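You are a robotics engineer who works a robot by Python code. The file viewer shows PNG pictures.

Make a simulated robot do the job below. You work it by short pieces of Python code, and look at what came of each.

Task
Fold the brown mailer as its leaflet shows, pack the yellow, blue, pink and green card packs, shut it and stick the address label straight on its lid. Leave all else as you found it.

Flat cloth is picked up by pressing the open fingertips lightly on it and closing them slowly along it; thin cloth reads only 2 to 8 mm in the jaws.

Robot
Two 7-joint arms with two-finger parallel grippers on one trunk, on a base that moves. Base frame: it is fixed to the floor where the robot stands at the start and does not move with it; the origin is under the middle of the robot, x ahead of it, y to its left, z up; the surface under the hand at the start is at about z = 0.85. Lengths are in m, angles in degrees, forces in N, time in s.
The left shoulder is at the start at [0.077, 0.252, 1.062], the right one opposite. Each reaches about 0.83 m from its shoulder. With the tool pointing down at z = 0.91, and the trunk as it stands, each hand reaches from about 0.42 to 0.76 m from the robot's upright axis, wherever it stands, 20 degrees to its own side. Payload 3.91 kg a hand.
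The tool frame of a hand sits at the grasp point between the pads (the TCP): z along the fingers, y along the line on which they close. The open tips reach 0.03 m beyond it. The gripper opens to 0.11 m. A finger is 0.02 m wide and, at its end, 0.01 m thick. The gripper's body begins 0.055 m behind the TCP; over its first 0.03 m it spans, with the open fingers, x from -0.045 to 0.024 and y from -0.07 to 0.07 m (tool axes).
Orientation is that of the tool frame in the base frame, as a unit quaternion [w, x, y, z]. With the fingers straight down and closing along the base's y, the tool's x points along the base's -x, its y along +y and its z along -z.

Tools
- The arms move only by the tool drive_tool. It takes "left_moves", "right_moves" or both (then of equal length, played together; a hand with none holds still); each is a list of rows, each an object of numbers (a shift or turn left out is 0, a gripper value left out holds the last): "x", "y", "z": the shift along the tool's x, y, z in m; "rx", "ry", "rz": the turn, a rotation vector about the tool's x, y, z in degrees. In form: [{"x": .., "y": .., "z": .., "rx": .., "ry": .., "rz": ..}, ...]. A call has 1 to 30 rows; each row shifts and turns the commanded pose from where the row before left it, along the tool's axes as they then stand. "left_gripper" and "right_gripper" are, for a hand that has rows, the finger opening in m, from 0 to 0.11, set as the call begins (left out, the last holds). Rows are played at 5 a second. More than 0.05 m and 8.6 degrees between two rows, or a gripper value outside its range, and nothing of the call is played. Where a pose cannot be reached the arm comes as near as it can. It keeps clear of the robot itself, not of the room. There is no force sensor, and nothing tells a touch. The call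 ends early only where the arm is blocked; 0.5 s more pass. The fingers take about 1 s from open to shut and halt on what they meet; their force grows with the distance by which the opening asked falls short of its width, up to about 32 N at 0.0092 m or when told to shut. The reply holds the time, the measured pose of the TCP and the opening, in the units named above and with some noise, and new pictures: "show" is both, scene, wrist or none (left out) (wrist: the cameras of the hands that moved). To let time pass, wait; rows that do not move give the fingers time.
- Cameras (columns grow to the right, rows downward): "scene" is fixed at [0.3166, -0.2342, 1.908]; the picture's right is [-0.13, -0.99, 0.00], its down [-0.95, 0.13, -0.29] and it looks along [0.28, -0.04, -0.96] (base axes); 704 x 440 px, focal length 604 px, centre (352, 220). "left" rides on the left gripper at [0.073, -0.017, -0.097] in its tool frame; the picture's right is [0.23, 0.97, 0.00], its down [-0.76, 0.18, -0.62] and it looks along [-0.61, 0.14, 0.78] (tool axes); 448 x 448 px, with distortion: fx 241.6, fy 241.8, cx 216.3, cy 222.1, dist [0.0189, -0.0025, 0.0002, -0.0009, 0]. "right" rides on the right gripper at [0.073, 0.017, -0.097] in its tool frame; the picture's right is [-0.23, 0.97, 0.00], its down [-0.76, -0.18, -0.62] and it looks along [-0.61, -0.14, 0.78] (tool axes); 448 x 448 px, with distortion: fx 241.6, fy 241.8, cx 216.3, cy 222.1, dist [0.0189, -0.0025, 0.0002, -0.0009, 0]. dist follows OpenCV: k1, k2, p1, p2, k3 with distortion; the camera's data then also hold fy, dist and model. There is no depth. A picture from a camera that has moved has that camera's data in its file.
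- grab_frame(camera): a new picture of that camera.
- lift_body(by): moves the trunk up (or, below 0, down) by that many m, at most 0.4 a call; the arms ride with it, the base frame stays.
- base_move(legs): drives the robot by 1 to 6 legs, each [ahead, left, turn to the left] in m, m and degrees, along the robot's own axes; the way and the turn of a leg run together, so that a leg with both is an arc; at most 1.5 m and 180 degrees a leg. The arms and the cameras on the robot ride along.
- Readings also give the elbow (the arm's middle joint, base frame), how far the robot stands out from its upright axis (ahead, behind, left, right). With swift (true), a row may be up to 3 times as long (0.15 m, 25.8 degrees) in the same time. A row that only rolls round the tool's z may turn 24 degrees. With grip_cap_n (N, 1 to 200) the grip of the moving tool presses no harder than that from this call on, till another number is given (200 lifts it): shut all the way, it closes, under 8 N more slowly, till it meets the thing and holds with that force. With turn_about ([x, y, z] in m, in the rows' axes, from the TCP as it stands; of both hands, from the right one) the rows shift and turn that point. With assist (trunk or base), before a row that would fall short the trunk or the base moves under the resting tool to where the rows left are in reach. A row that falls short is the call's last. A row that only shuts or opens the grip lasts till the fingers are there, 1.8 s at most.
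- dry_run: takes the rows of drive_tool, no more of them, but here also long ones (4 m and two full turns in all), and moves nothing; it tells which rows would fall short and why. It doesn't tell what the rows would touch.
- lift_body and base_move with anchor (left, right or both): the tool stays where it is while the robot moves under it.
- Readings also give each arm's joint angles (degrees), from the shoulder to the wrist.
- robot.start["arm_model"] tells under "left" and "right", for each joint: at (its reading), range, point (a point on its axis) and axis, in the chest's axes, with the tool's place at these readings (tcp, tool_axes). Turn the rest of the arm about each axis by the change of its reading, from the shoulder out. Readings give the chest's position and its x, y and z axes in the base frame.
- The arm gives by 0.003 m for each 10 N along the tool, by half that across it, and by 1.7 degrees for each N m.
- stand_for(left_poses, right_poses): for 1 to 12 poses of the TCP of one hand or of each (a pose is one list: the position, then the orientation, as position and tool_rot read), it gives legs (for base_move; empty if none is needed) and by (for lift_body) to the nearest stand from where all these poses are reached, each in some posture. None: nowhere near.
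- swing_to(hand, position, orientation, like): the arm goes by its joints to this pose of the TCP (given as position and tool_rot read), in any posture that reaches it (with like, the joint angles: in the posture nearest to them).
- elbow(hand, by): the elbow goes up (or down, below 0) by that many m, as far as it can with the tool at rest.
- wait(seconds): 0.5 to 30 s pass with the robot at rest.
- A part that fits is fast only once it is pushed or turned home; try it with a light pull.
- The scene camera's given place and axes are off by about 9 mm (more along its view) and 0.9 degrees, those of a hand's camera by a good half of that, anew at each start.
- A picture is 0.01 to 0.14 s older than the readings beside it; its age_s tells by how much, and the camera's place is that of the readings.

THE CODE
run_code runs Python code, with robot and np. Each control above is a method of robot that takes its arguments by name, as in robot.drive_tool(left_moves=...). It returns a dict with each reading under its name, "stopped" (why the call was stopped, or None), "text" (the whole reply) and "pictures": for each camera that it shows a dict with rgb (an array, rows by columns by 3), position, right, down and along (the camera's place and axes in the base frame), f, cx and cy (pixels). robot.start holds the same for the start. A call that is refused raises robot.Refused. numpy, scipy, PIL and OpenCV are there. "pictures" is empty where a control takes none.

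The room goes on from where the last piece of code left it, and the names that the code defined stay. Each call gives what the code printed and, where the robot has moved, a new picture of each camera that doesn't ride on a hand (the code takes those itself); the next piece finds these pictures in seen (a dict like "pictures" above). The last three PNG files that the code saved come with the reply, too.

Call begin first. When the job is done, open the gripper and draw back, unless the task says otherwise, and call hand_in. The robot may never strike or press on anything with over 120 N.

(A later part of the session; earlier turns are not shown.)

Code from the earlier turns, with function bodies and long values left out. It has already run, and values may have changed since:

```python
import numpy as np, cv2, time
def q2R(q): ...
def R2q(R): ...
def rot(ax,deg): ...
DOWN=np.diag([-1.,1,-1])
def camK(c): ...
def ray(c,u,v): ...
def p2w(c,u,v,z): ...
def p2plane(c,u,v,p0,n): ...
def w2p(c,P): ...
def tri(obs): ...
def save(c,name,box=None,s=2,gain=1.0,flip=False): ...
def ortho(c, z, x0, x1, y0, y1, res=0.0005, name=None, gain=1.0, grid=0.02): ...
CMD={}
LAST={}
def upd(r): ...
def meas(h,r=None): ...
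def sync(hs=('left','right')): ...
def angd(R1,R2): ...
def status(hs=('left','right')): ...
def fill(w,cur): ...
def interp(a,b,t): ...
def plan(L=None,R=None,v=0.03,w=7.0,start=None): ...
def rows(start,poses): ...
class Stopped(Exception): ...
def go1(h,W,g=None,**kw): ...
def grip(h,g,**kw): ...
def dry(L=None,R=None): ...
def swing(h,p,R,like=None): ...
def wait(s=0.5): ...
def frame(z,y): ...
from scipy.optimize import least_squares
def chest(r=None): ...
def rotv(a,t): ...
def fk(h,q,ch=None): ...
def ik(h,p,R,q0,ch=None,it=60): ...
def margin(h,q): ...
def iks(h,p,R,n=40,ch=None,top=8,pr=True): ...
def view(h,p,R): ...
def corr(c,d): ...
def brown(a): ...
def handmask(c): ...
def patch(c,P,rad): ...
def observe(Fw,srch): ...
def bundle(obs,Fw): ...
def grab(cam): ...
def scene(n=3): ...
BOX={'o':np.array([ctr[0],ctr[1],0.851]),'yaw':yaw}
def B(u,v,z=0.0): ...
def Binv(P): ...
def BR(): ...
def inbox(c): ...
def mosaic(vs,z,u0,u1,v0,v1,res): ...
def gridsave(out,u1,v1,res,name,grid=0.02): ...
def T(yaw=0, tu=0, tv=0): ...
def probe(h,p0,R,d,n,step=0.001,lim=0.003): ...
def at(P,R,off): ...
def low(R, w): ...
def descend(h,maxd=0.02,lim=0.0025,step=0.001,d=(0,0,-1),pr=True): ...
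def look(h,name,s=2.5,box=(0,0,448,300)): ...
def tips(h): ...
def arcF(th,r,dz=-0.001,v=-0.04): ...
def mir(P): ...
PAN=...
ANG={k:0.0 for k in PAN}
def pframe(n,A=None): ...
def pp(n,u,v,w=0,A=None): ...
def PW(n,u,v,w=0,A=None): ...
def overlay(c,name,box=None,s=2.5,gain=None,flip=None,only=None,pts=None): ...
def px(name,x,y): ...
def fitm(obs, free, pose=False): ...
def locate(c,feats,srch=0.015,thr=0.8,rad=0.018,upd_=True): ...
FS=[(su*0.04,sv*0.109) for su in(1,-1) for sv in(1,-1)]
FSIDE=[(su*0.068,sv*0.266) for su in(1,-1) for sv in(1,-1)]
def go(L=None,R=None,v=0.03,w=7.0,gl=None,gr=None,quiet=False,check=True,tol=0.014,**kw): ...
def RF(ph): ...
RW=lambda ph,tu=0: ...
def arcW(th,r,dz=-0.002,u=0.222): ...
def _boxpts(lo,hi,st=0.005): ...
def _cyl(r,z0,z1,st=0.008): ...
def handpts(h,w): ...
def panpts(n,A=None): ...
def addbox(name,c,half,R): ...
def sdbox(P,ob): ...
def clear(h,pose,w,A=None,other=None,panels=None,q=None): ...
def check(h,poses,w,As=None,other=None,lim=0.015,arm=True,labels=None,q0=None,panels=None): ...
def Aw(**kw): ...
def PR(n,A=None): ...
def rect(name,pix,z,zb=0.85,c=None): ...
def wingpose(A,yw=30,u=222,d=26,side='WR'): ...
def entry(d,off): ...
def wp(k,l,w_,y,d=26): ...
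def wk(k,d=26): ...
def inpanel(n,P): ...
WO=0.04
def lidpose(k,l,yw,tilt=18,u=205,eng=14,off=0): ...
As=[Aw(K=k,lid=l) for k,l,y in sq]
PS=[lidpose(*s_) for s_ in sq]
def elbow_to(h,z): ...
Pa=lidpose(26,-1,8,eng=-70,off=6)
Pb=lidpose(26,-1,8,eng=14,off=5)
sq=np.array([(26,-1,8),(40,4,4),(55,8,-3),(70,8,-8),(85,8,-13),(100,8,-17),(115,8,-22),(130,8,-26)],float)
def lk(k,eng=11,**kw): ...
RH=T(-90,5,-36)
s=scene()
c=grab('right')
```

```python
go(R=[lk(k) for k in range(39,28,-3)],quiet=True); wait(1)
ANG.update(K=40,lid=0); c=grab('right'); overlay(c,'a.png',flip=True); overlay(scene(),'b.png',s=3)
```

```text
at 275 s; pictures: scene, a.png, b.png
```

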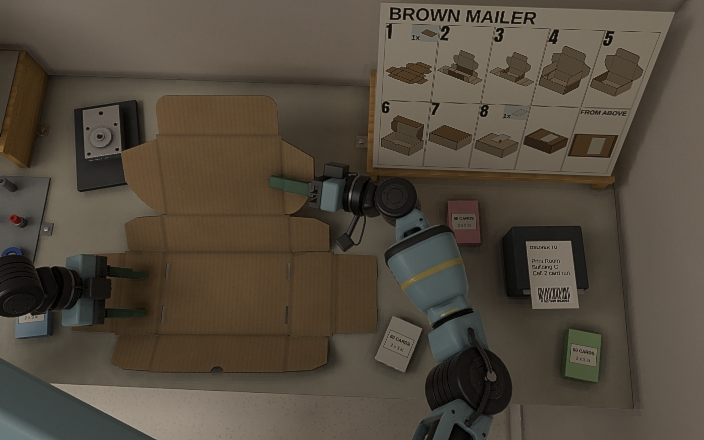

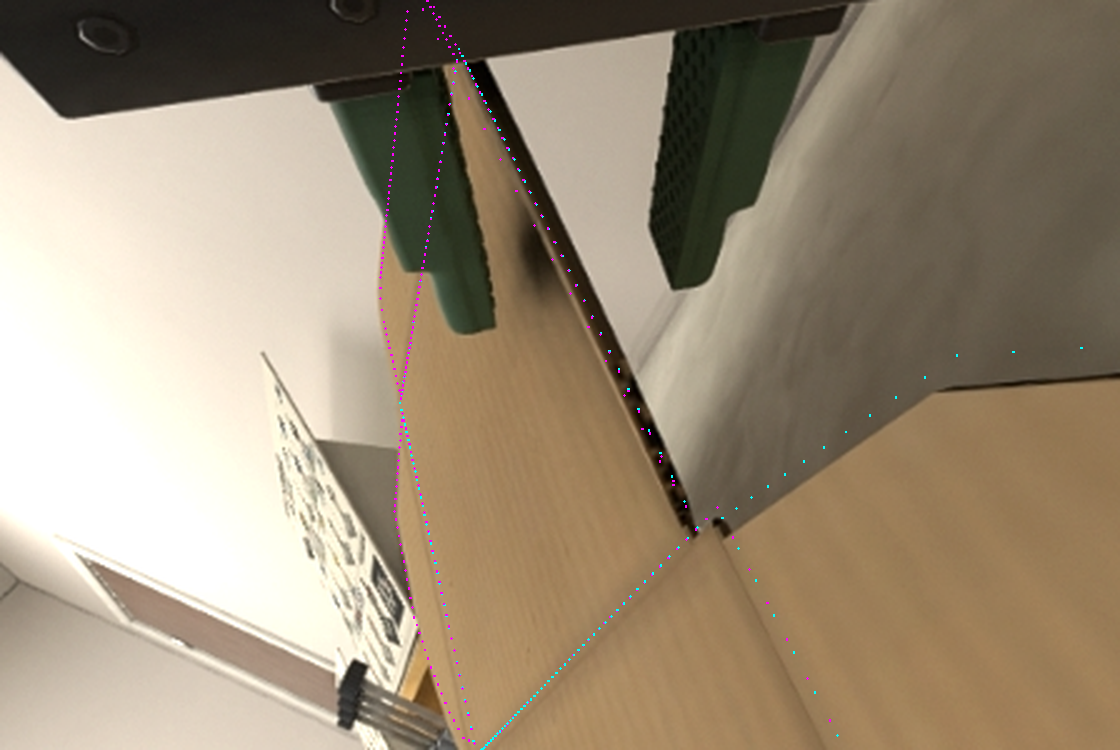

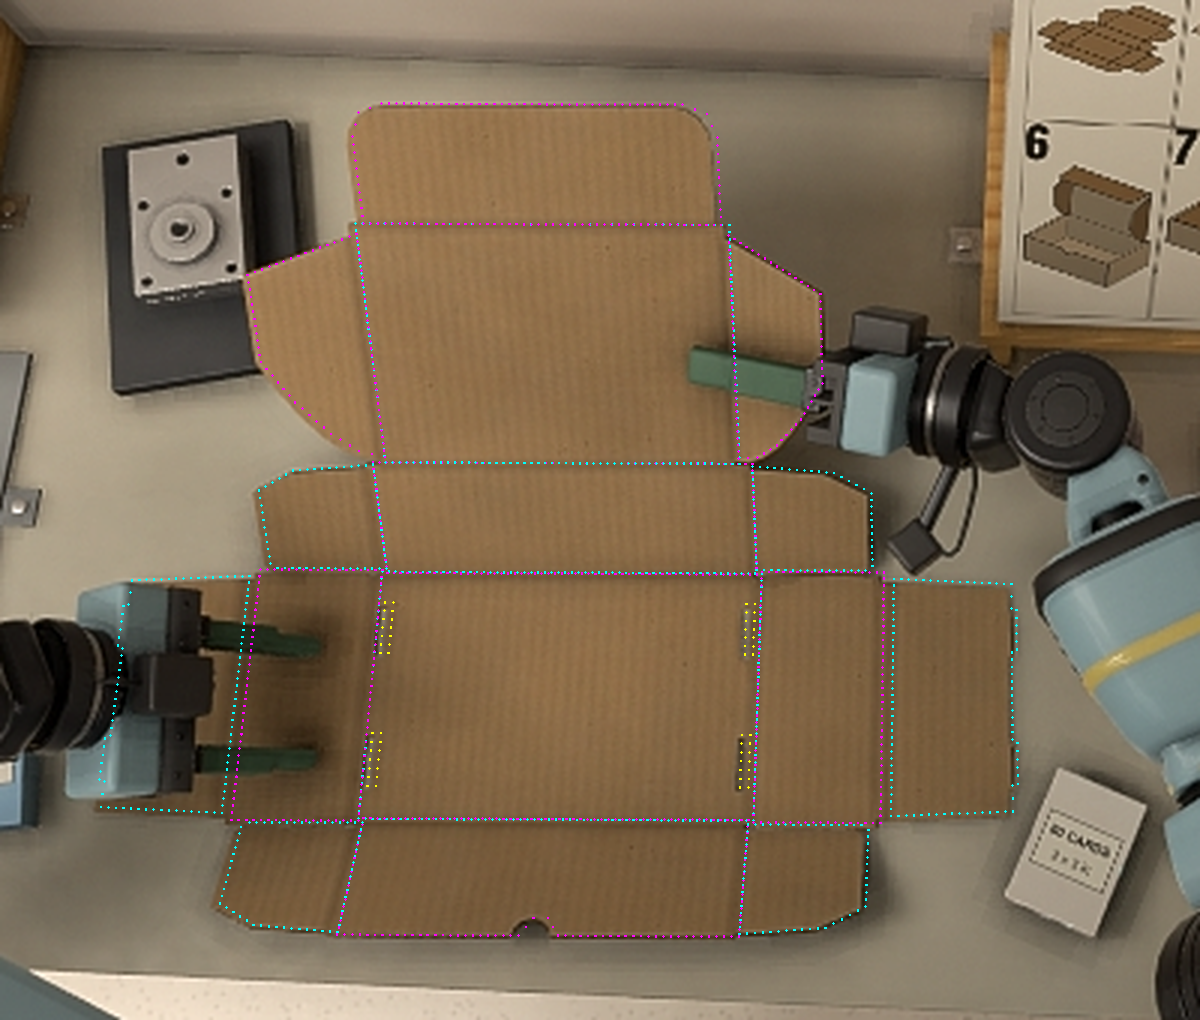

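```python
BOX['o']=B(-0.001,0.001,0)
go(R=[lk(38,eng=0,off=8),lk(38,eng=-75,off=8)],v=0.012,quiet=True)
RH=T(-90,0,-14)
go(L=[(CMD['left'][0]+[0,0,0.04],None),at(B(0,0.228,0.05),RH,(0,0,0.03)),at(B(0,0.228,0.012),RH,(0,0,0.03))],gl=0.08,quiet=True)
go(L=[at(B(0,0.228,-0.003),RH,(0,0,0.03))],v=0.004); tips('left')
def touch(n,u,v,R,A,w=0.0,side=-1,off=0.0,L=0.016):
    # put the fingertips' centre over flat point (u,v) of panel n, just touching its outer (side=-1) or inner (+1) face
    N=PR(n,A)[:,2]*side; C=np.array([[x,y,z] for x in(-.0095,.0095) for y in(-w/2-.009,w/2+.009) for z in(0,-L)])
    d=-(C@R.T@N).min()
    return (PW(n,u,v,0,A)+N*(d+0.001+off)-R[:,2]*0.03,R)
def rod(k,off=0.0,u=210):
    A=Aw(K=k,lid=np.interp(k,[40,60],[0,7]))
    dn=np.interp(k,[40,90,120,160],[5,14,28,48]); yz=np.interp(k,[40,90,120,160],[-8,-6,-6,-15])
    R=BR()@rot('z',yz)@rot('x',90-dn)@DOWN
    return touch('lid',u,-90,R,A,off=off),A
ks=[40,50,65,80,95,110,125,140,155,162]
check('right',[rod(k)[0] for k in ks],0,[rod(k)[1] for k in ks],labels=ks,lim=0.02)
check('left',[CMD['left']]*3,0.08,[rod(k)[1] for k in (110,140,162)],lim=0.03)
```

```text
L p [0.5586 0.1922 0.8845] err mm [0.1 0.2 8.4] rot [ 0.2 -0.   0.1] w 0.0792 q [98, 56, -86, 108, 86, -73, -37] el [0.4  0.49 1.11]
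left tips (box mm) [array([ 39.7, 228.4,   5.4]), array([-39.5, 228.3,   5.4])]
40 q [ 86  20 -63  37 151 -70 -11] m13 f+/WR:0 f+/lid:0 body/stand:3 f-/lid:6 f-/WR:6 body/WR:9 wrist/stand:17 body/leaf:20
50 q [ 85  27 -64  51 149 -63  -5] m14 f+/lid:0 f+/WR:0 f-/WR:5 f-/lid:5 body/WR:8
65 q [ 85  35 -66  68 147 -56   3] m16 f+/lid:-1 f+/WR:0 f-/WR:2 f-/lid:2 body/WR:4
80 q [ 86  42 -69  81 145 -50   9] m19 f+/lid:0 f+/WR:0 f-/lid:0 f-/WR:0 body/WR:12
95 q [ 88  48 -72  92 141 -46  15] m23 f-/lid:0 f-/WR:0 f+/lid:2 f+/WR:2
110 q [ 93  52 -78 102 133 -41  25] m30 f-/lid:0 f-/WR:1 f+/lid:4 f+/WR:5
125 q [ 99  56 -86 111 123 -37  37] m33 f-/lid:0 f-/WR:3 f+/lid:5 f+/WR:10
140 q [106  57 -96 119 106 -33  56] m24 f-/lid:1 f-/WR:5 f+/lid:6 f+/WR:13
155 q [ 111   55 -105  124   88  -33   77] m19 f-/lid:0 f+/lid:6 f-/WR:6 f+/WR:16
162 q [ 111   54 -107  125   81  -33   84] m18 f-/lid:1 f-/WR:6 f+/lid:6 f+/WR:15
0 q [ 97  56 -86 108  86 -72 -37] m35 f+/table:-5 f-/table:-5 f+/IL:-1 f-/IL:0 f-/TL:22 f+/TL:22 f-/SL:28 f+/SL:28
1 q [ 97  56 -86 108  86 -72 -37] m35 f+/table:-5 f-/table:-5 f+/IL:-1 f-/IL:0 f-/TL:22 f+/TL:22 f-/SL:28 f+/SL:28
2 q [ 97  56 -86 108  86 -72 -37] m35 f+/table:-5 f-/table:-5 f+/IL:-1 f-/IL:0 f-/TL:22 f+/TL:22 f-/SL:28 f+/SL:28
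at 280 s; pictures: scene
```

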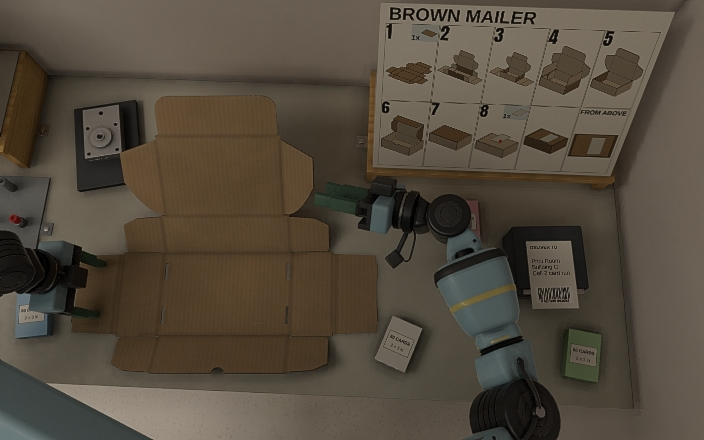

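```python
def rod(k,off=0.0,u=192,v=-90):
    A=Aw(K=k,lid=np.interp(k,[40,75],[0,5]))
    dn=np.interp(k,[40,90,120,160],[6,14,28,48]); yz=np.interp(k,[40,90,120,160],[-12,-6,-6,-15])
    R=BR()@rot('z',yz)@rot('x',90-dn)@DOWN
    return touch('lid',u,v,R,A,off=off),A
P1=rod(40,off=0.004)[0]; P0=(P1[0]+BR()@np.array([-0.005,-0.095,0.012]),P1[1])
check('right',[P0,interp(P0,P1,.5),P1]+[rod(k)[0] for k in ks],0,[None]*3+[rod(k)[1] for k in ks],lim=0.02,panels=['KR','SR','IR','base','FR'])
go(R=[P0],gr=0.0,v=0.015)
c=grab('right'); overlay(c,'a.png',flip=True)
```

```text
0 q [ 82  33 -62  45 152 -70 -10] m11 body/stand:19
1 q [ 81  30 -62  48 151 -64 -10] m12 body/stand:17 body/table:18
2 q [ 81  26 -63  49 150 -59  -9] m13 body/table:12 body/KR:13
3 q [ 81  27 -63  51 150 -59  -9] m13 body/KR:11 body/table:15
4 q [ 82  30 -65  59 149 -56  -4] m15 body/KR:9
5 q [ 83  36 -67  70 147 -52   2] m17 body/KR:7
6 q [ 84  42 -69  80 145 -49   7] m19 
7 q [ 87  46 -72  90 141 -46  12] m22 
8 q [ 92  51 -79  99 134 -42  22] m29 
9 q [ 98  54 -86 107 124 -38  34] m36 
10 q [105  55 -97 115 109 -33  52] m28 
11 q [ 111   53 -106  120   92  -32   73] m23 
12 q [ 112   52 -108  121   86  -32   79] m22 
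R p [ 0.6644 -0.2769  0.9269] err mm [-0.5 -1.5  0.8] rot [ 0.   0.2 -0.1] w 0.0 q [79, 31, -51, 45, 142, -72, -7] el [ 0.3  -0.42  1.01]
at 282 s; pictures: scene, a.png
```

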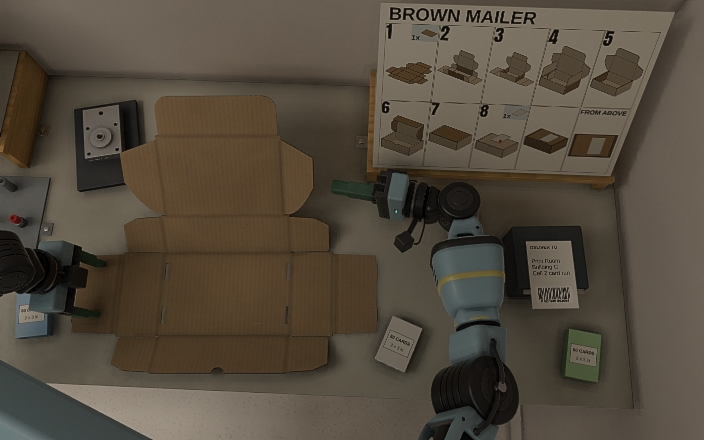

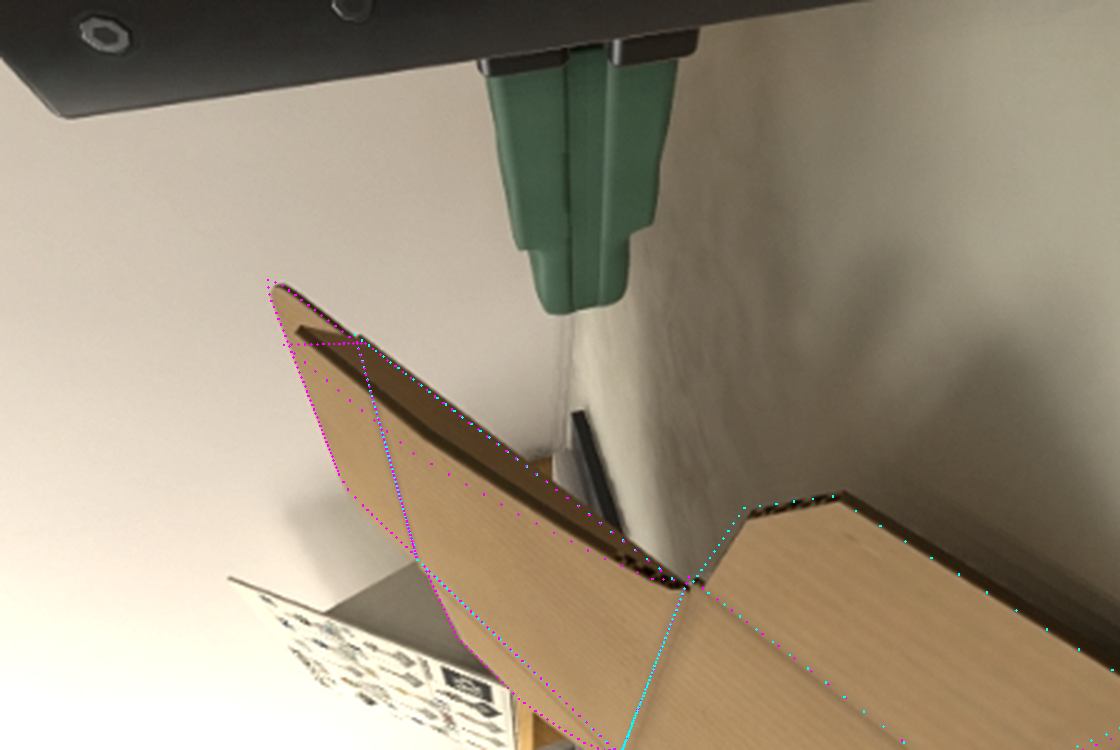

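```python
ANG['WR']=27
go(R=[P1],v=0.012,quiet=True)
go(R=[rod(k)[0] for k in range(40,101,3)])
ANG.update(K=100,lid=5); c=grab('right'); overlay(c,'a.png',flip=True)
go(R=[rod(k)[0] for k in range(102,136,3)])
ANG.update(K=135,lid=5); c=grab('right'); overlay(c,'b.png',flip=True); overlay(scene(),'c.png',s=3,box=(40,100,440,440))
```

```text
R p [ 0.5704 -0.1683  0.9805] err mm [-0.3 -2.1  0.9] rot [ 0.3 -0.3 -0.5] w 0.0 q [79, 46, -61, 93, 129, -49, 21] el [ 0.25 -0.48  1.03]
R p [ 0.5047 -0.1555  0.9619] err mm [-0.5 -2.1  2.6] rot [ 0.3  0.1 -0.1] w 0.0 q [87, 54, -73, 113, 105, -44, 51] el [ 0.23 -0.51  1.08]
at 292 s; pictures: scene, a.png, b.png, c.png
```

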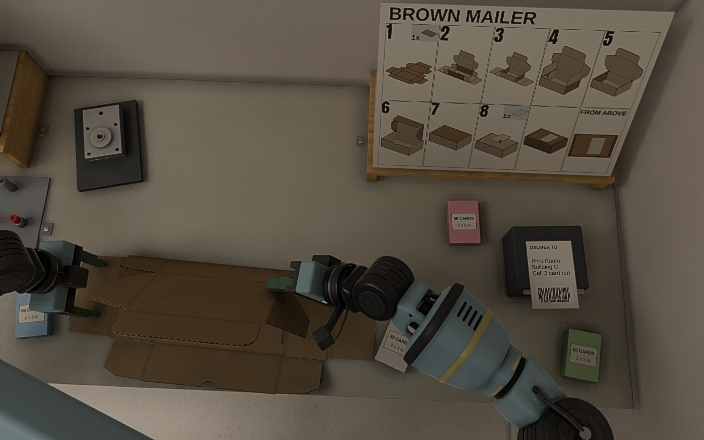

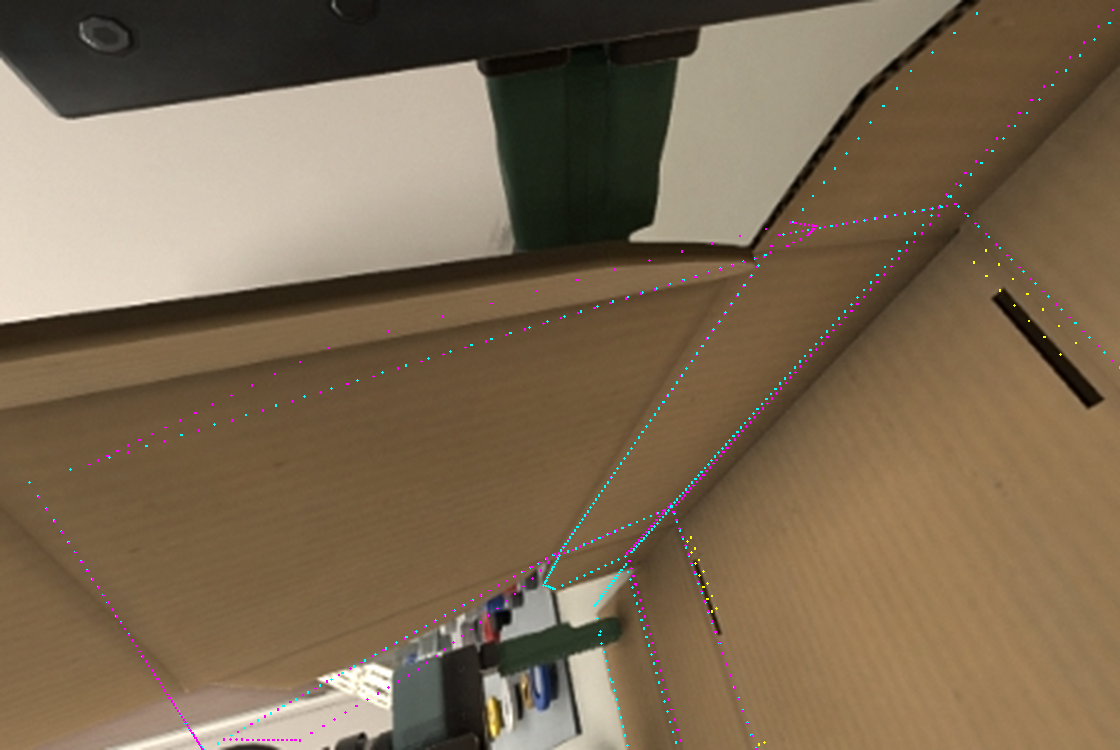

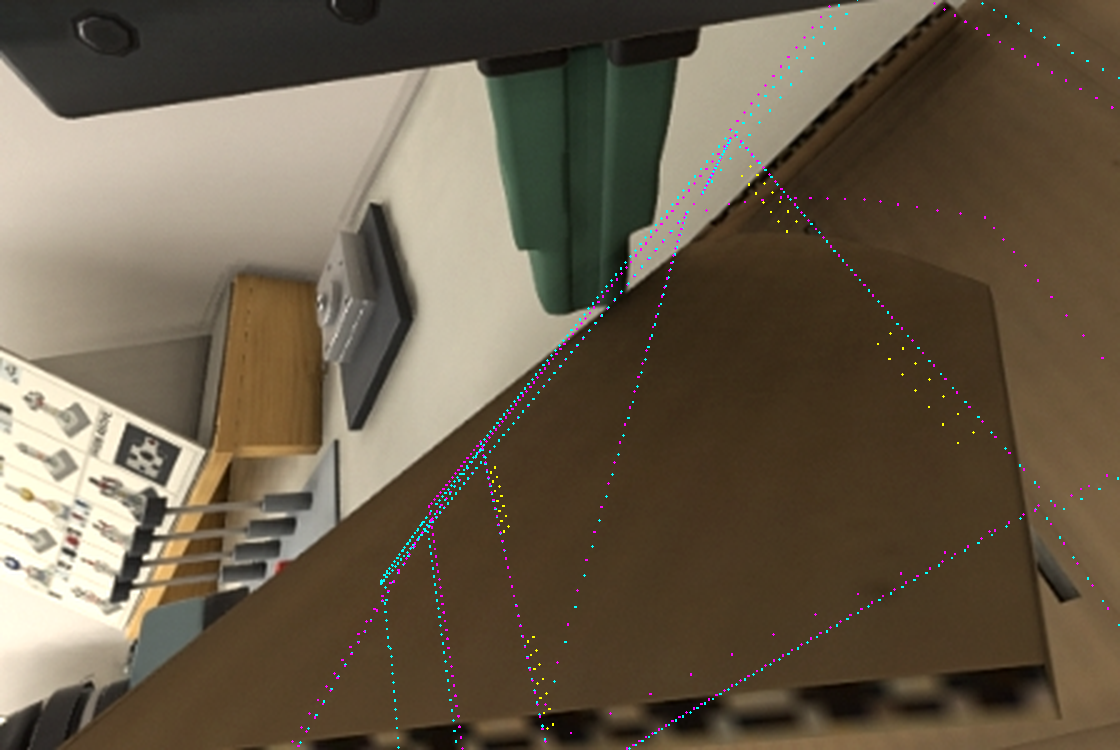

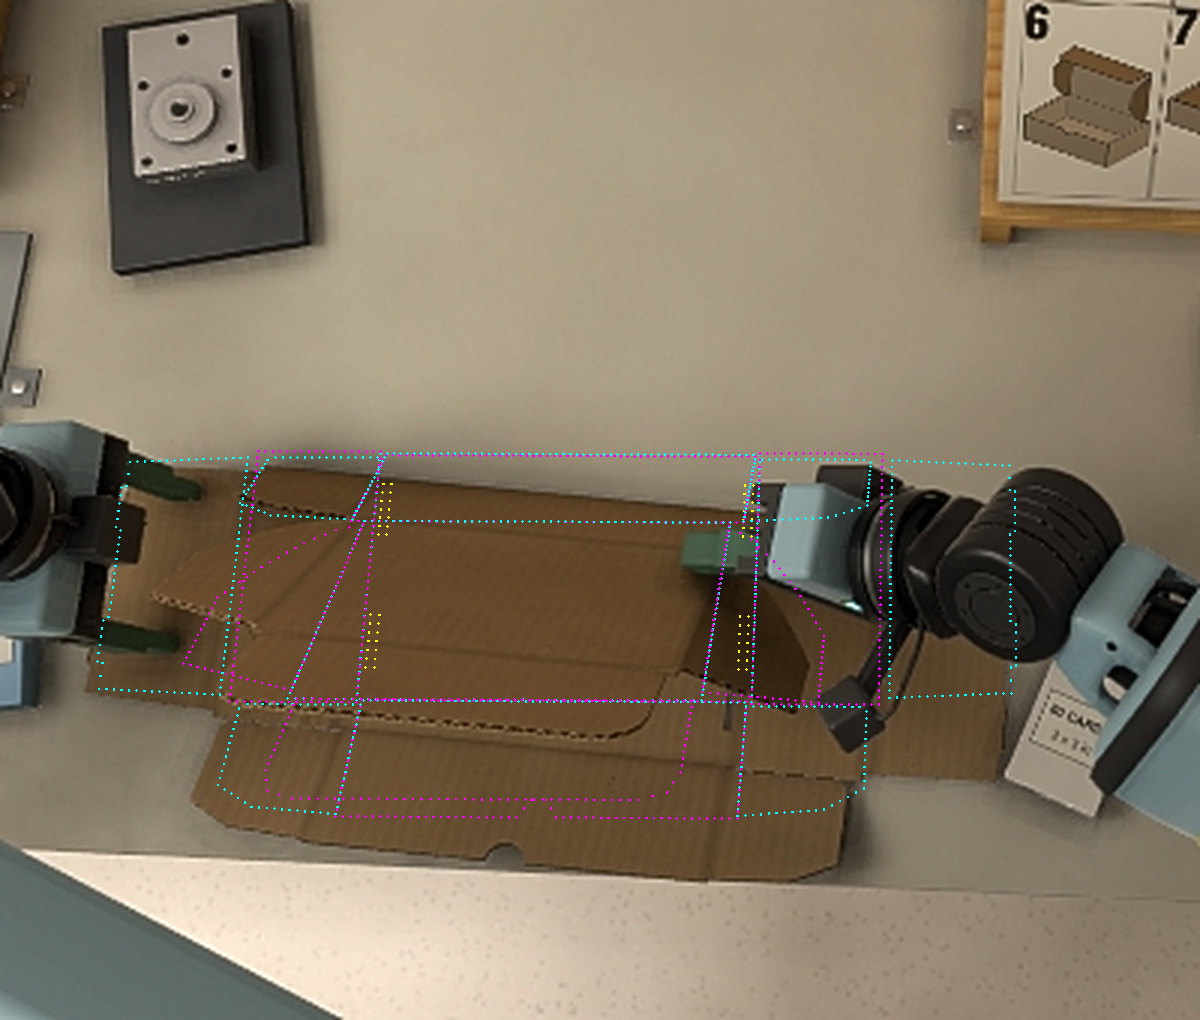

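```python
old=dict(o=BOX['o'].copy(),yaw=BOX['yaw'])
back=[rod(k)[0] for k in range(130,49,-5)]
ANG['K']=117
fitm([('c.png',1003,780,'IR',-68,-266),('c.png',86,690,'IL',-68,266),('c.png',840,862,'FR',-128,-182),('c.png',192,798,'FL',-128,182),('c.png',680,670,'lid',291,-104.5),('c.png',246,503,'KL',128,182),('c.png',151,593,'WL',262,168),('c.png',505,843,'F',-136,0)],['K','lid','F'],pose=True)
go(R=back); wait(1)
ANG.update(K=62,lid=0)
s=scene(); overlay(s,'a.png',s=3,box=(40,80,440,420)); c=grab('right'); overlay(c,'b.png',flip=True)
```

```text
{'K': 124.0, 'lid': -3.0, 'F': 27.5} {'o': array([ 0.502 , -0.0364,  0.85  ]), 'yaw': np.float64(-12.889574393702267)} res [-2.3  0.8  0.6  0.2 -0.7  0.2  0.1 -0.5  0.1 -0.9 -1.5 -0.4  1.8  1.2  1.6 -0.2]
R p [ 0.6684 -0.1815  0.9367] err mm [ 0.7 -1.5  1.1] rot [ 0.2 -0.4 -0.2] w 0.0 q [76, 28, -52, 59, 136, -60, 1] el [ 0.31 -0.4   1.  ]
at 297 s; pictures: scene, a.png, b.png
```

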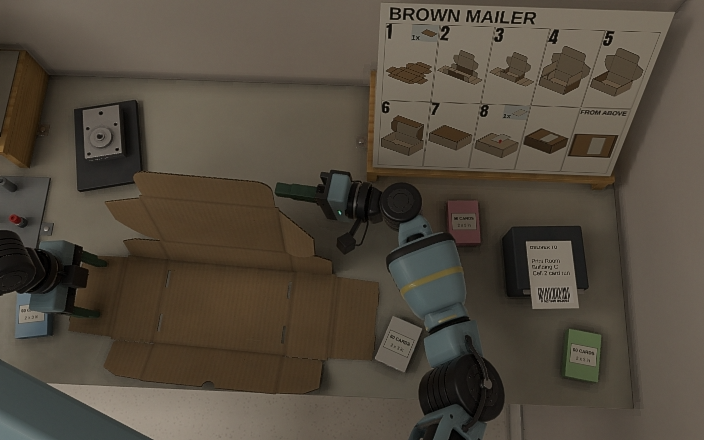

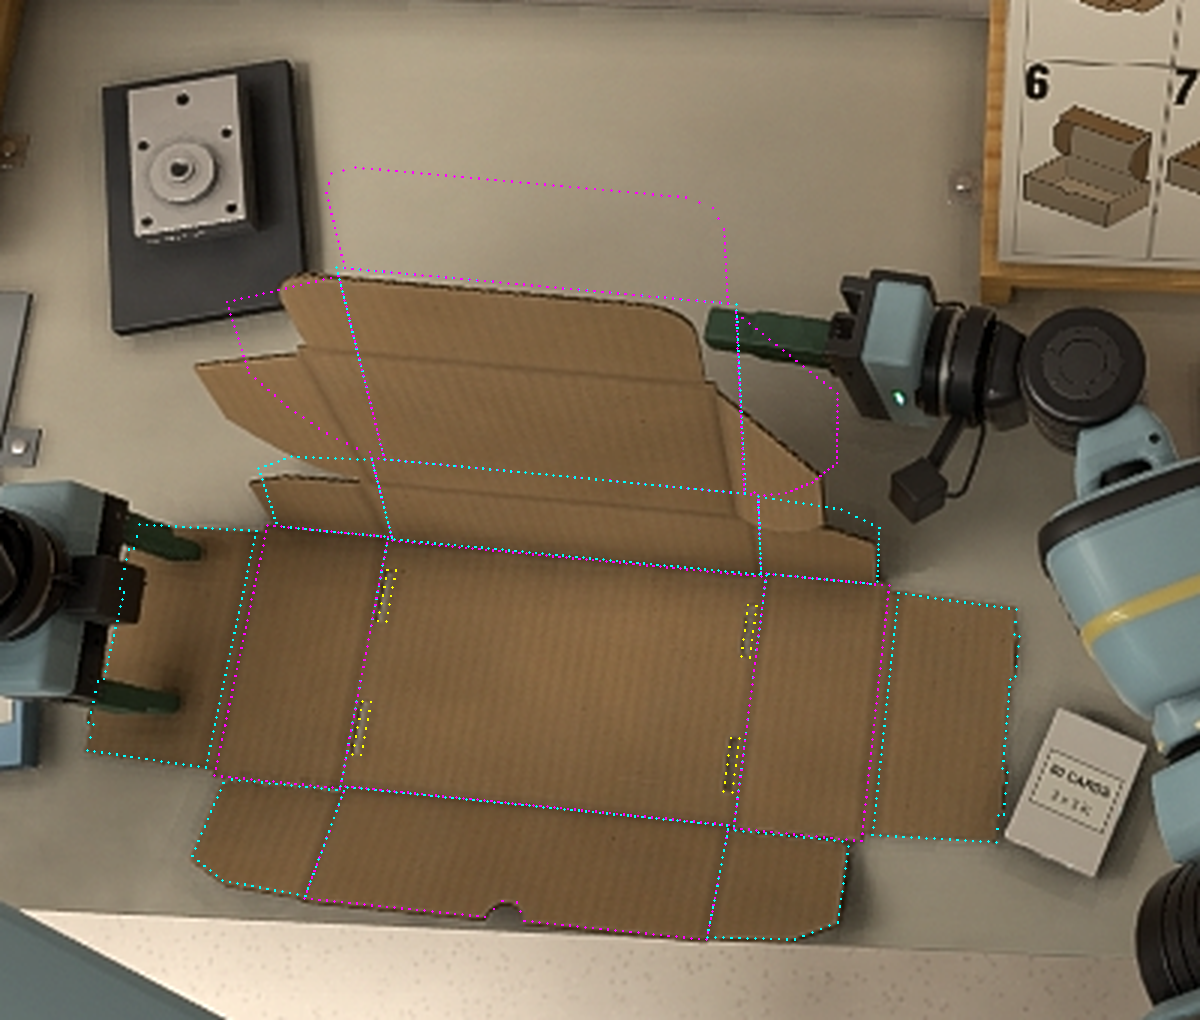

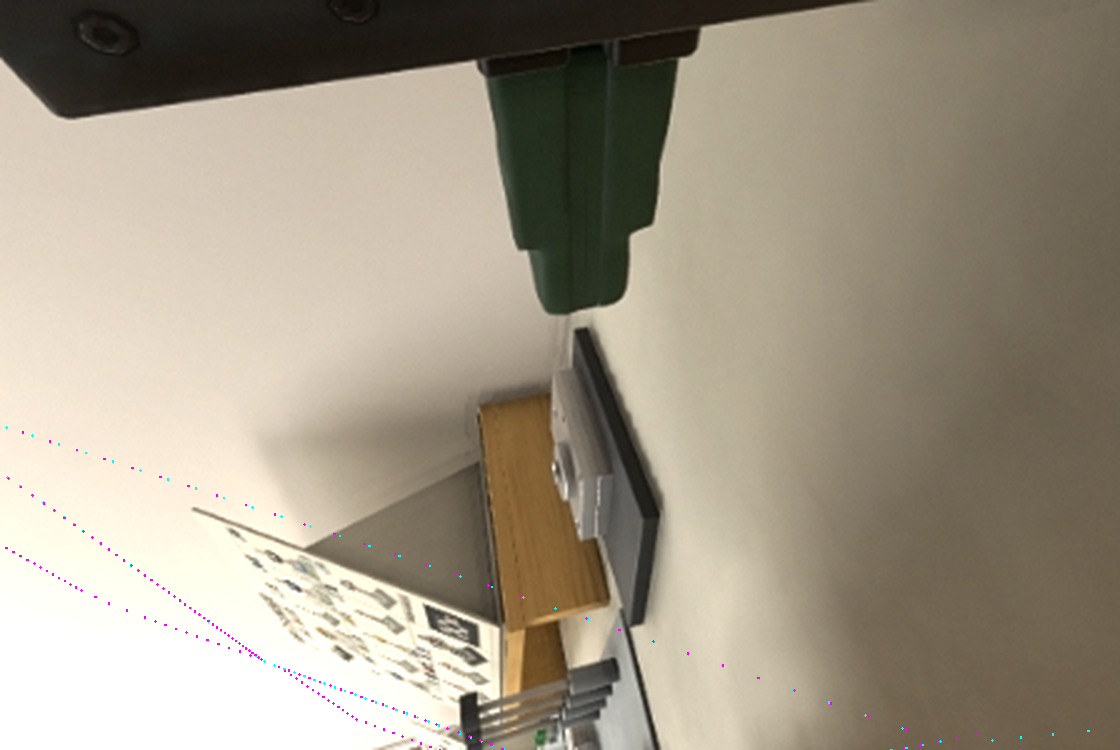

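```python
ANG['K']=77
fitm([('a.png',298,346,'lid',291,104.5),('a.png',714,383,'lid',291,-104.5),('a.png',249,483,'KL',128,182),('a.png',877,541,'KR',128,-182),('a.png',194,366,'WL',262,168),('a.png',821,475,'WR',262,-168),('a.png',359,480,'K',146.5,112)],['K','lid','WL','WR'])
go(R=[(CMD['right'][0]+BR()@np.array([0,-0.10,0.03]),None),(B(0.03,-0.27,0.15),BR()@rot('x',55)@DOWN)],quiet=True)
RL=T(0,10,0)
go(L=[(CMD['left'][0]+[0,0,0.05],None),(B(-0.01,0.15,0.13),T(-45,5,-5)),(B(-0.01,0.0,0.12),RL),at(B(-0.005,0.0,0.01),RL,(0,0,0.03))],gl=0.11,quiet=True)
go(L=[at(B(-0.005,0.0,-0.002),RL,(0,0,0.03))],v=0.004)
def drag(h,o2,yaw2,extra=0.003,v=0.008):
    p,R=CMD[h]; Rz=rot('z',yaw2-BOX['yaw']); o2=np.array([o2[0],o2[1],0.85]); d=o2-BOX['o']; e=d/max(np.linalg.norm(d),1e-6)*extra
    go1(h,[(o2+Rz@(p-BOX['o'])+e,Rz@R)],v=v,w=1.5); BOX.update(o=o2,yaw=yaw2)
drag('left',(0.548,-0.046),-9.2)
go(L=[(CMD['left'][0]+[0,0,0.06],None),(B(-0.01,0.05,0.13),RL),(B(-0.01,0.26,0.15),T(-60,0,-10))],quiet=True)
s=scene(); locate(s,FS+FSIDE,thr=0.8); overlay(s,'a.png',s=3)
```

```text
{'K': 74.5, 'lid': 2.5, 'WL': 1.7, 'WR': 29.2} {'o': array([ 0.502 , -0.0364,  0.85  ]), 'yaw': np.float64(-12.889574393702267)} res [ 2.4 -0.1  1.8  0.6  1.2  0.4  0.   1.1  1.6  0.5  0.9  0.8  1.6 -0.2]
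L p [ 0.4921 -0.0324  0.884 ] err mm [0.1 1.7 6.5] rot [ 0.2 -0.2 -0.1] w 0.109 q [102, 16, -93, 106, 67, -86, 87] el [0.48 0.28 1.09]
L p [ 0.5372 -0.0443  0.8849] err mm [-3.7  0.7  7.4] rot [ 0.   0.2 -0.4] w 0.1093 q [102, 14, -91, 95, 68, -85, 82] el [0.48 0.27 1.09]
n 8 shift mm [-5.6 -3.2] turn -1.6 res [0.2 0.4 0.5 0.2 0.3 0.1 0.2 0.3]
at 309 s; pictures: scene, a.png
```

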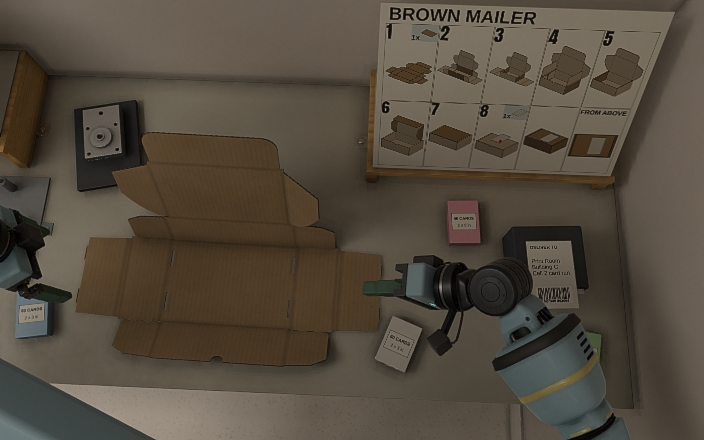

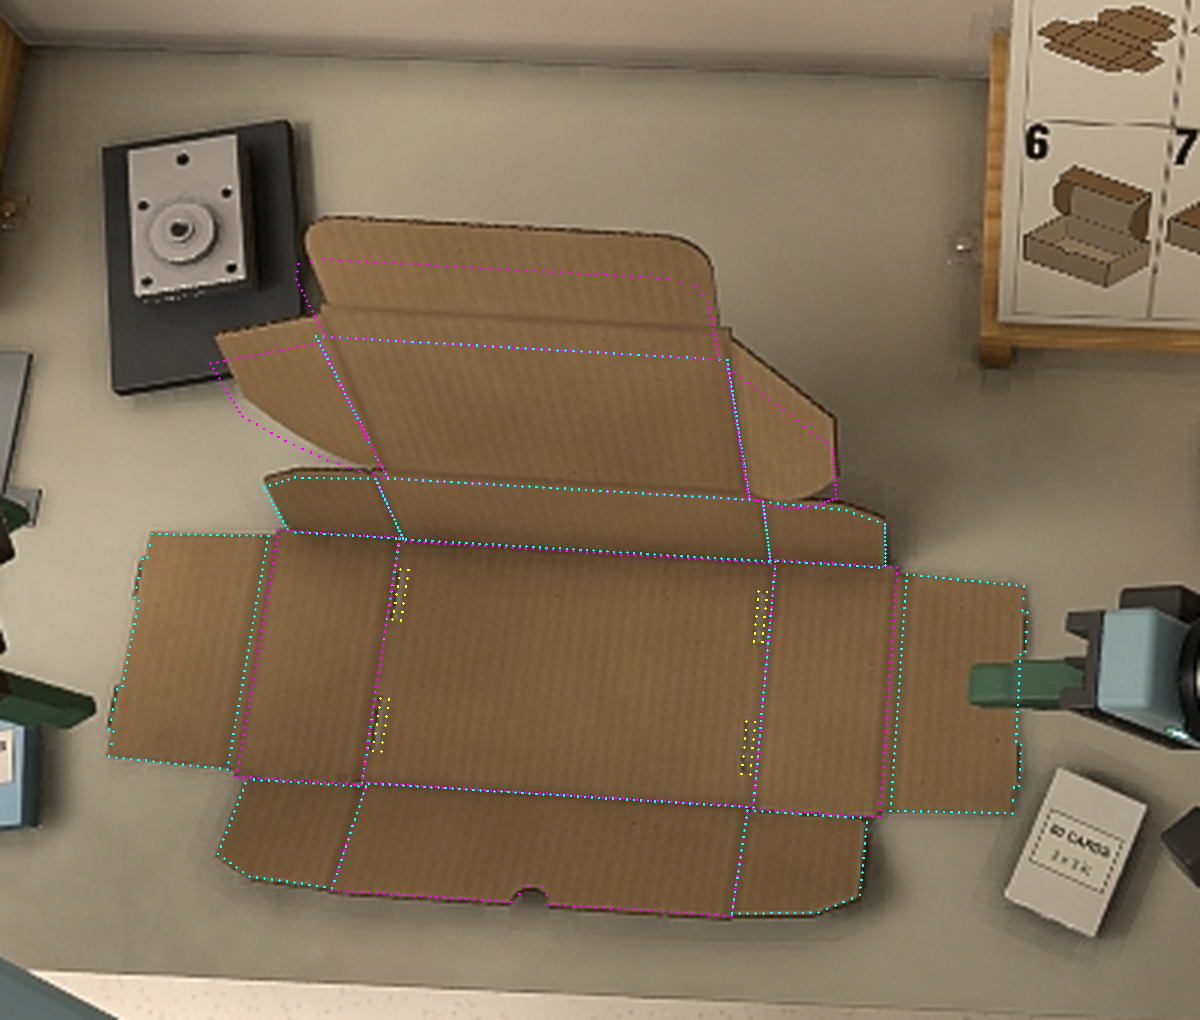

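```python
def edgefit(cs,free,edges,pose=False,rng=(8,4,2.5),pr=True):
    # edges: (panel,(u,v),(u,v)) outer board edges seen against a background that is not brown
    o0=BOX['o'].copy(); y0=BOX['yaw']; x=np.array([ANG[k] for k in free]+([0,0,0] if pose else []),float)
    def setx(x):
        for k,a in zip(free,x): ANG[k]=float(a)
        if pose: BOX['o']=o0+np.array([x[-3],x[-2],0])/1000; BOX['yaw']=y0+x[-1]
    Is=[cv2.GaussianBlur(brown(c['rgb']),(0,0),0.7) for c in cs]
    for rg in rng:
        setx(x); O=[]
        for c,I in zip(cs,Is):
            for n,a,b in edges:
                cen=w2p(c,PW(n,*np.mean(PAN[n][3],0)))[0]
                for t in np.linspace(0.15,0.85,5):
                    f=np.array(a)*(1-t)+np.array(b)*t; P=PW(n,*f)
                    if np.dot(P-c['position'],c['along'])<0.03: continue
                    p=w2p(c,P)[0]; d=w2p(c,PW(n,*(f+(np.array(b)-a)*0.01)))[0]-p; nr=np.array([-d[1],d[0]])/np.linalg.norm(d)
                    if np.dot(p-cen,nr)<0: nr=-nr
                    ts=np.arange(-rg-1,rg+1.01,0.25); S=p+ts[:,None]*nr
                    if S.min()<1 or S[:,0].max()>I.shape[1]-2 or S[:,1].max()>I.shape[0]-2: continue
                    v=cv2.remap(I,S[:,0].astype(np.float32)[None],S[:,1].astype(np.float32)[None],cv2.INTER_LINEAR)[0]
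                    g=v[:-8]-v[8:]; i=g.argmax()
                    if g[i]>0.07 and v[i+8]>0.0: O.append((c,n,f,S[i+4],nr))
        def F(x):
            setx(x); return np.array([np.dot(w2p(c,PW(n,*f))[0]-q,nr) for c,n,f,q,nr in O])
        s=least_squares(lambda y:np.r_[F(y),(y-x)*0.01],x,loss='soft_l1',f_scale=0.5); x=s.x
    setx(x)
    if pr: print({k:round(ANG[k],1) for k in free},np.round(BOX['o'],4),round(BOX['yaw'],2),'n',len(O),'med',round(float(np.median(np.abs(F(x)))),2))
E_TUCK=[('tuck',(358,-80),(358,80))]
E_SIDE=[('IL',(-68,266),(68,266)),('IR',(-68,-266),(68,-266)),('IL',(-71,195),(-68,266)),('IR',(-71,-195),(-68,-266)),('IL',(71,215),(68,266)),('IR',(71,-215),(68,-266))]
ANG.update(lid=0,K=70)
for i in range(4):
    s=scene(); edgefit([s],['K'],E_TUCK); print(wait(6)['time'])
overlay(s,'a.png',s=3)
```

```text
{'K': 70.9} [ 0.5419 -0.0482  0.85  ] -10.8 n 5 med 0.0
315.2
{'K': 70.9} [ 0.5419 -0.0482  0.85  ] -10.8 n 5 med 0.0
321.2
{'K': 70.9} [ 0.5419 -0.0482  0.85  ] -10.8 n 5 med 0.0
327.2
{'K': 70.9} [ 0.5419 -0.0482  0.85  ] -10.8 n 5 med 0.0
333.2
at 333 s; pictures: scene, a.png
```

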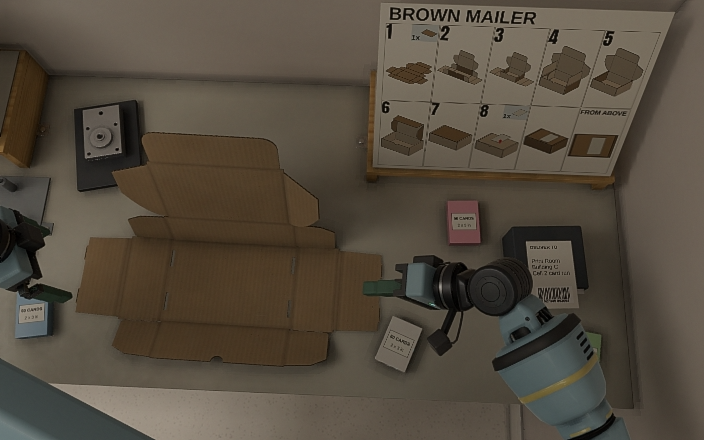

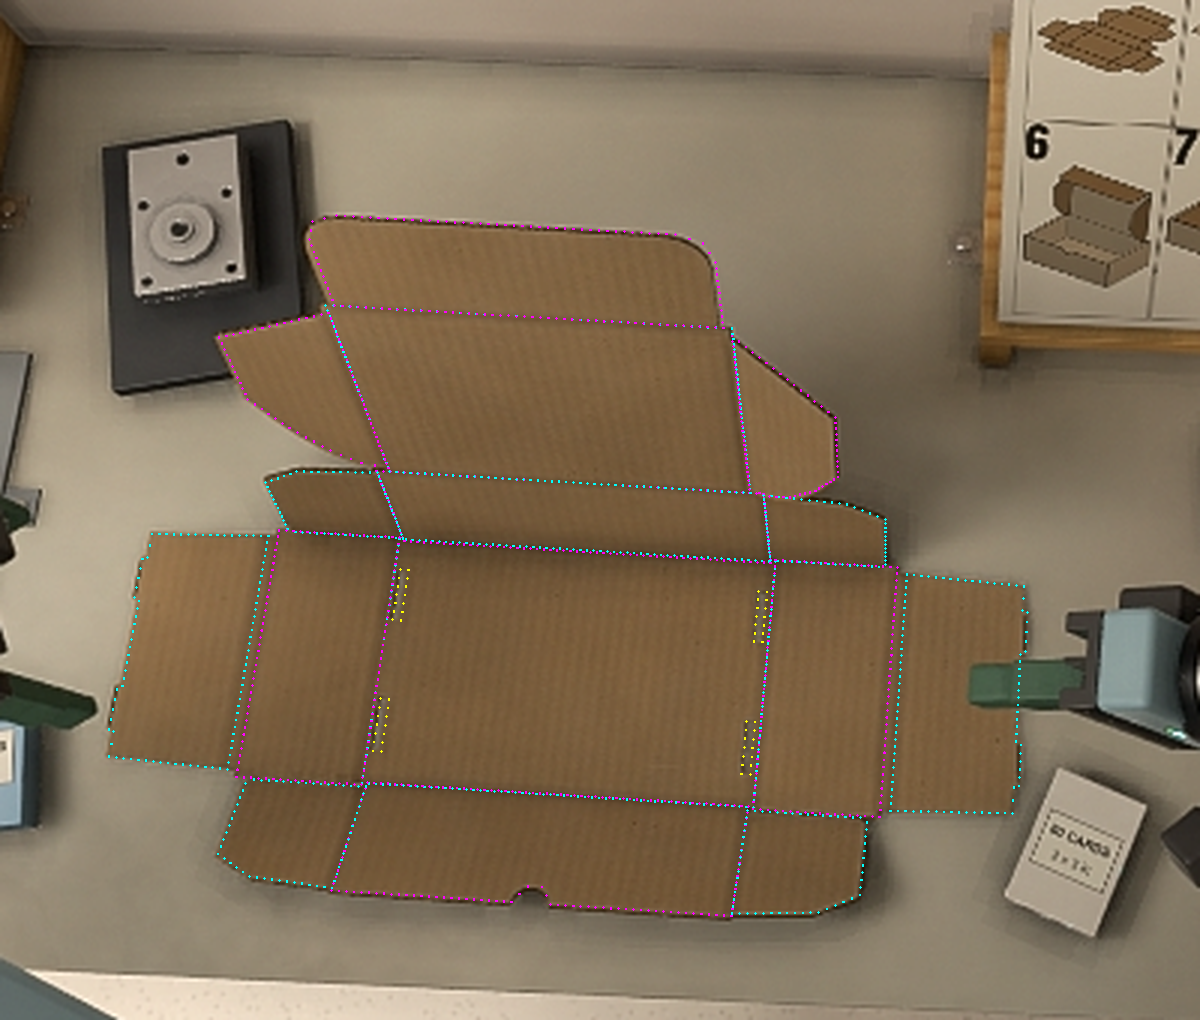

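```python
RH=T(-90,0,-20)
go(L=[at(B(0,0.215,0.06),RH,(0,0,0.03)),at(B(0,0.215,0.012),RH,(0,0,0.03))],gl=0.105,quiet=True)
go(L=[at(B(0,0.215,-0.007),RH,(0,0,0.03))],v=0.005); tips('left')
def rod(k,off=0.0,u=200,v=-88):
    A=Aw(K=k,lid=np.interp(k,[70,120],[0,2]))
    dn=np.interp(k,[40,90,120,160],[6,14,28,48]); yz=np.interp(k,[40,90,120,160],[-12,-6,-6,-15])
    R=BR()@rot('z',yz)@rot('x',90-dn)@DOWN
    return touch('lid',u,v,R,A,off=off),A
P1=rod(69,off=0.006)[0]; P0=(P1[0]+BR()@np.array([0,-0.095,0.012]),P1[1])
ks=[75,85,95,105,115,125,133,140,146]
us=np.interp(ks,[75,146],[200,192])
PS=[rod(k,u=u)[0] for k,u in zip(ks,us)]
check('right',[interp(CMD['right'],P0,.5),P0,P1]+PS,0,[None]*3+[rod(k)[1] for k in ks],lim=0.015)
check('left',[CMD['left']]*2,0.105,[rod(k)[1] for k in (120,150)],lim=0.02,panels=['KL','WL','lid'])
go(R=[P0],v=0.02,quiet=True); go(R=[P1],v=0.015)
s=scene(); locate(s,FS+FSIDE,thr=0.9,upd_=False); overlay(s,'a.png',s=3)
```

```text
L p [0.5835 0.1745 0.8842] err mm [-0.7  1.5 13. ] rot [-0.1 -0.   0.3] w 0.1045 q [94, 52, -81, 101, 92, -71, -47] el [0.4  0.48 1.09]
left tips (box mm) [array([ 51.4, 216.5,   6.1]), array([-53.1, 216. ,   6. ])]
0 q [ 77  57 -55  88 133 -62  16] m30 
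1 q [ 78  41 -52  65 139 -65   5] m24 
2 q [ 79  34 -55  69 135 -55   9] m29 body/WR:0 f+/lid:8 f+/WR:8 f-/WR:12 f-/lid:12 body/KR:14
3 q [ 78  37 -56  76 134 -53  12] m29 f+/WR:-1 f+/lid:0 body/WR:0 f-/WR:1 f-/lid:1
4 q [ 78  41 -57  83 133 -51  15] m31 f+/lid:0 f+/WR:0 f-/lid:0 f-/WR:0 body/WR:3
5 q [ 79  44 -60  89 130 -49  20] m33 f-/lid:0 f-/WR:0 f+/lid:1 f+/WR:1 body/WR:13
6 q [ 81  48 -63  96 125 -46  27] m38 f-/lid:0 f-/WR:0 f+/lid:2 f+/WR:3
7 q [ 84  50 -67 101 120 -44  34] m42 f-/lid:0 f-/WR:1 f+/lid:4 f+/WR:6
8 q [ 87  53 -72 107 113 -42  43] m37 f-/lid:0 f-/WR:3 f+/lid:5 f+/WR:9
9 q [ 89  54 -76 111 105 -41  52] m32 f-/lid:0 f-/WR:4 f+/lid:5 f+/WR:12
10 q [ 91  55 -79 114  98 -40  60] m29 f-/lid:0 f-/WR:5 f+/lid:6 f+/WR:14
11 q [ 93  54 -81 117  92 -41  67] m27 f-/lid:0 f-/WR:6 f+/lid:6
0 q [ 93  52 -82  99  91 -70 -47] m44 f+/table:-10 f-/table:-10 cam/pegs:9
1 q [ 93  52 -82  99  91 -70 -47] m44 f+/table:-10 f-/table:-10 cam/pegs:9
R p [ 0.6522 -0.1897  0.9694] err mm [-0.7 -1.   2.8] rot [ 0.3 -0.1 -0.3] w 0.0 q [78, 35, -55, 70, 135, -54, 9] el [ 0.29 -0.43  1.01]
n 6 shift mm [-0.  -0.2] turn -0.08 res [0.4 0.3 0.6 0.2 0.2 0.1]
at 340 s; pictures: scene, a.png
```

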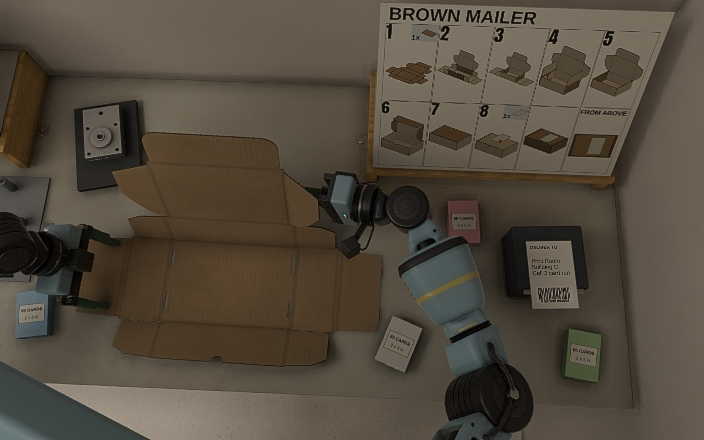

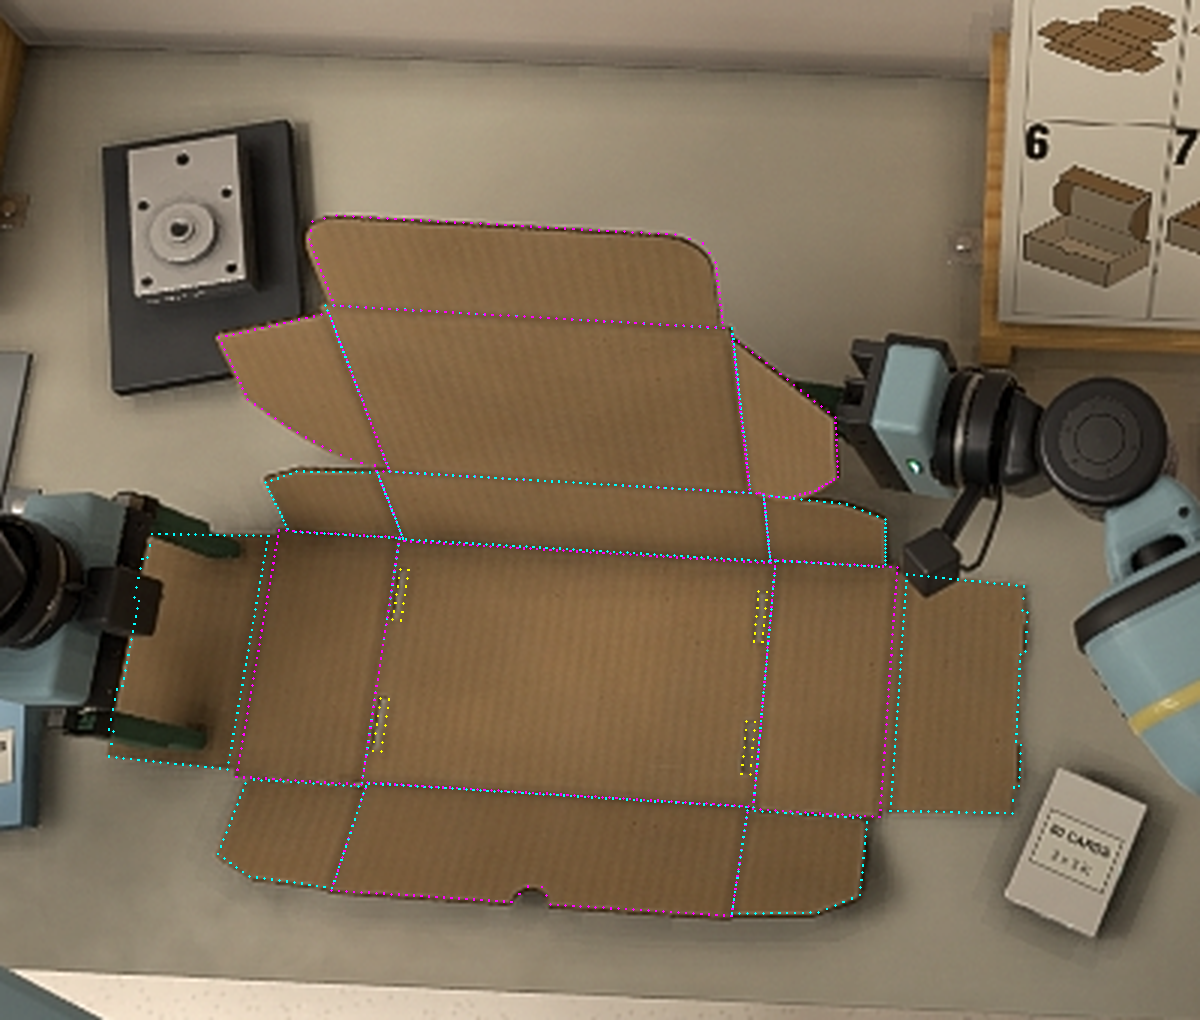

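```python
go(R=PS,v=0.045,w=8)
s1=grab('scene')
go(R=[rod(k,u=196)[0] for k in (135,125,115,105,95,85,75,69)],v=0.045,w=8,quiet=True); wait(3)
ANG.update(K=144,lid=2); overlay(s1,'a.png',s=3,box=(40,100,440,440))
s=scene(); locate(s,FS+FSIDE,thr=0.85,srch=0.025); ANG.update(K=88,lid=0); overlay(s,'b.png',s=3)
```

```text
R p [ 0.4988 -0.1556  0.9485] err mm [-0.1 -3.4  2.4] rot [ 0.2 -0.5 -0.3] w 0.0 q [92, 55, -81, 118, 92, -41, 68] el [ 0.23 -0.51  1.09]
n 7 shift mm [ 1.9 -0.7] turn -2.44 res [ 7.1  1.5  7.7  2.1  3.3 11.9  3.7]
at 347 s; pictures: scene, a.png, b.png
```

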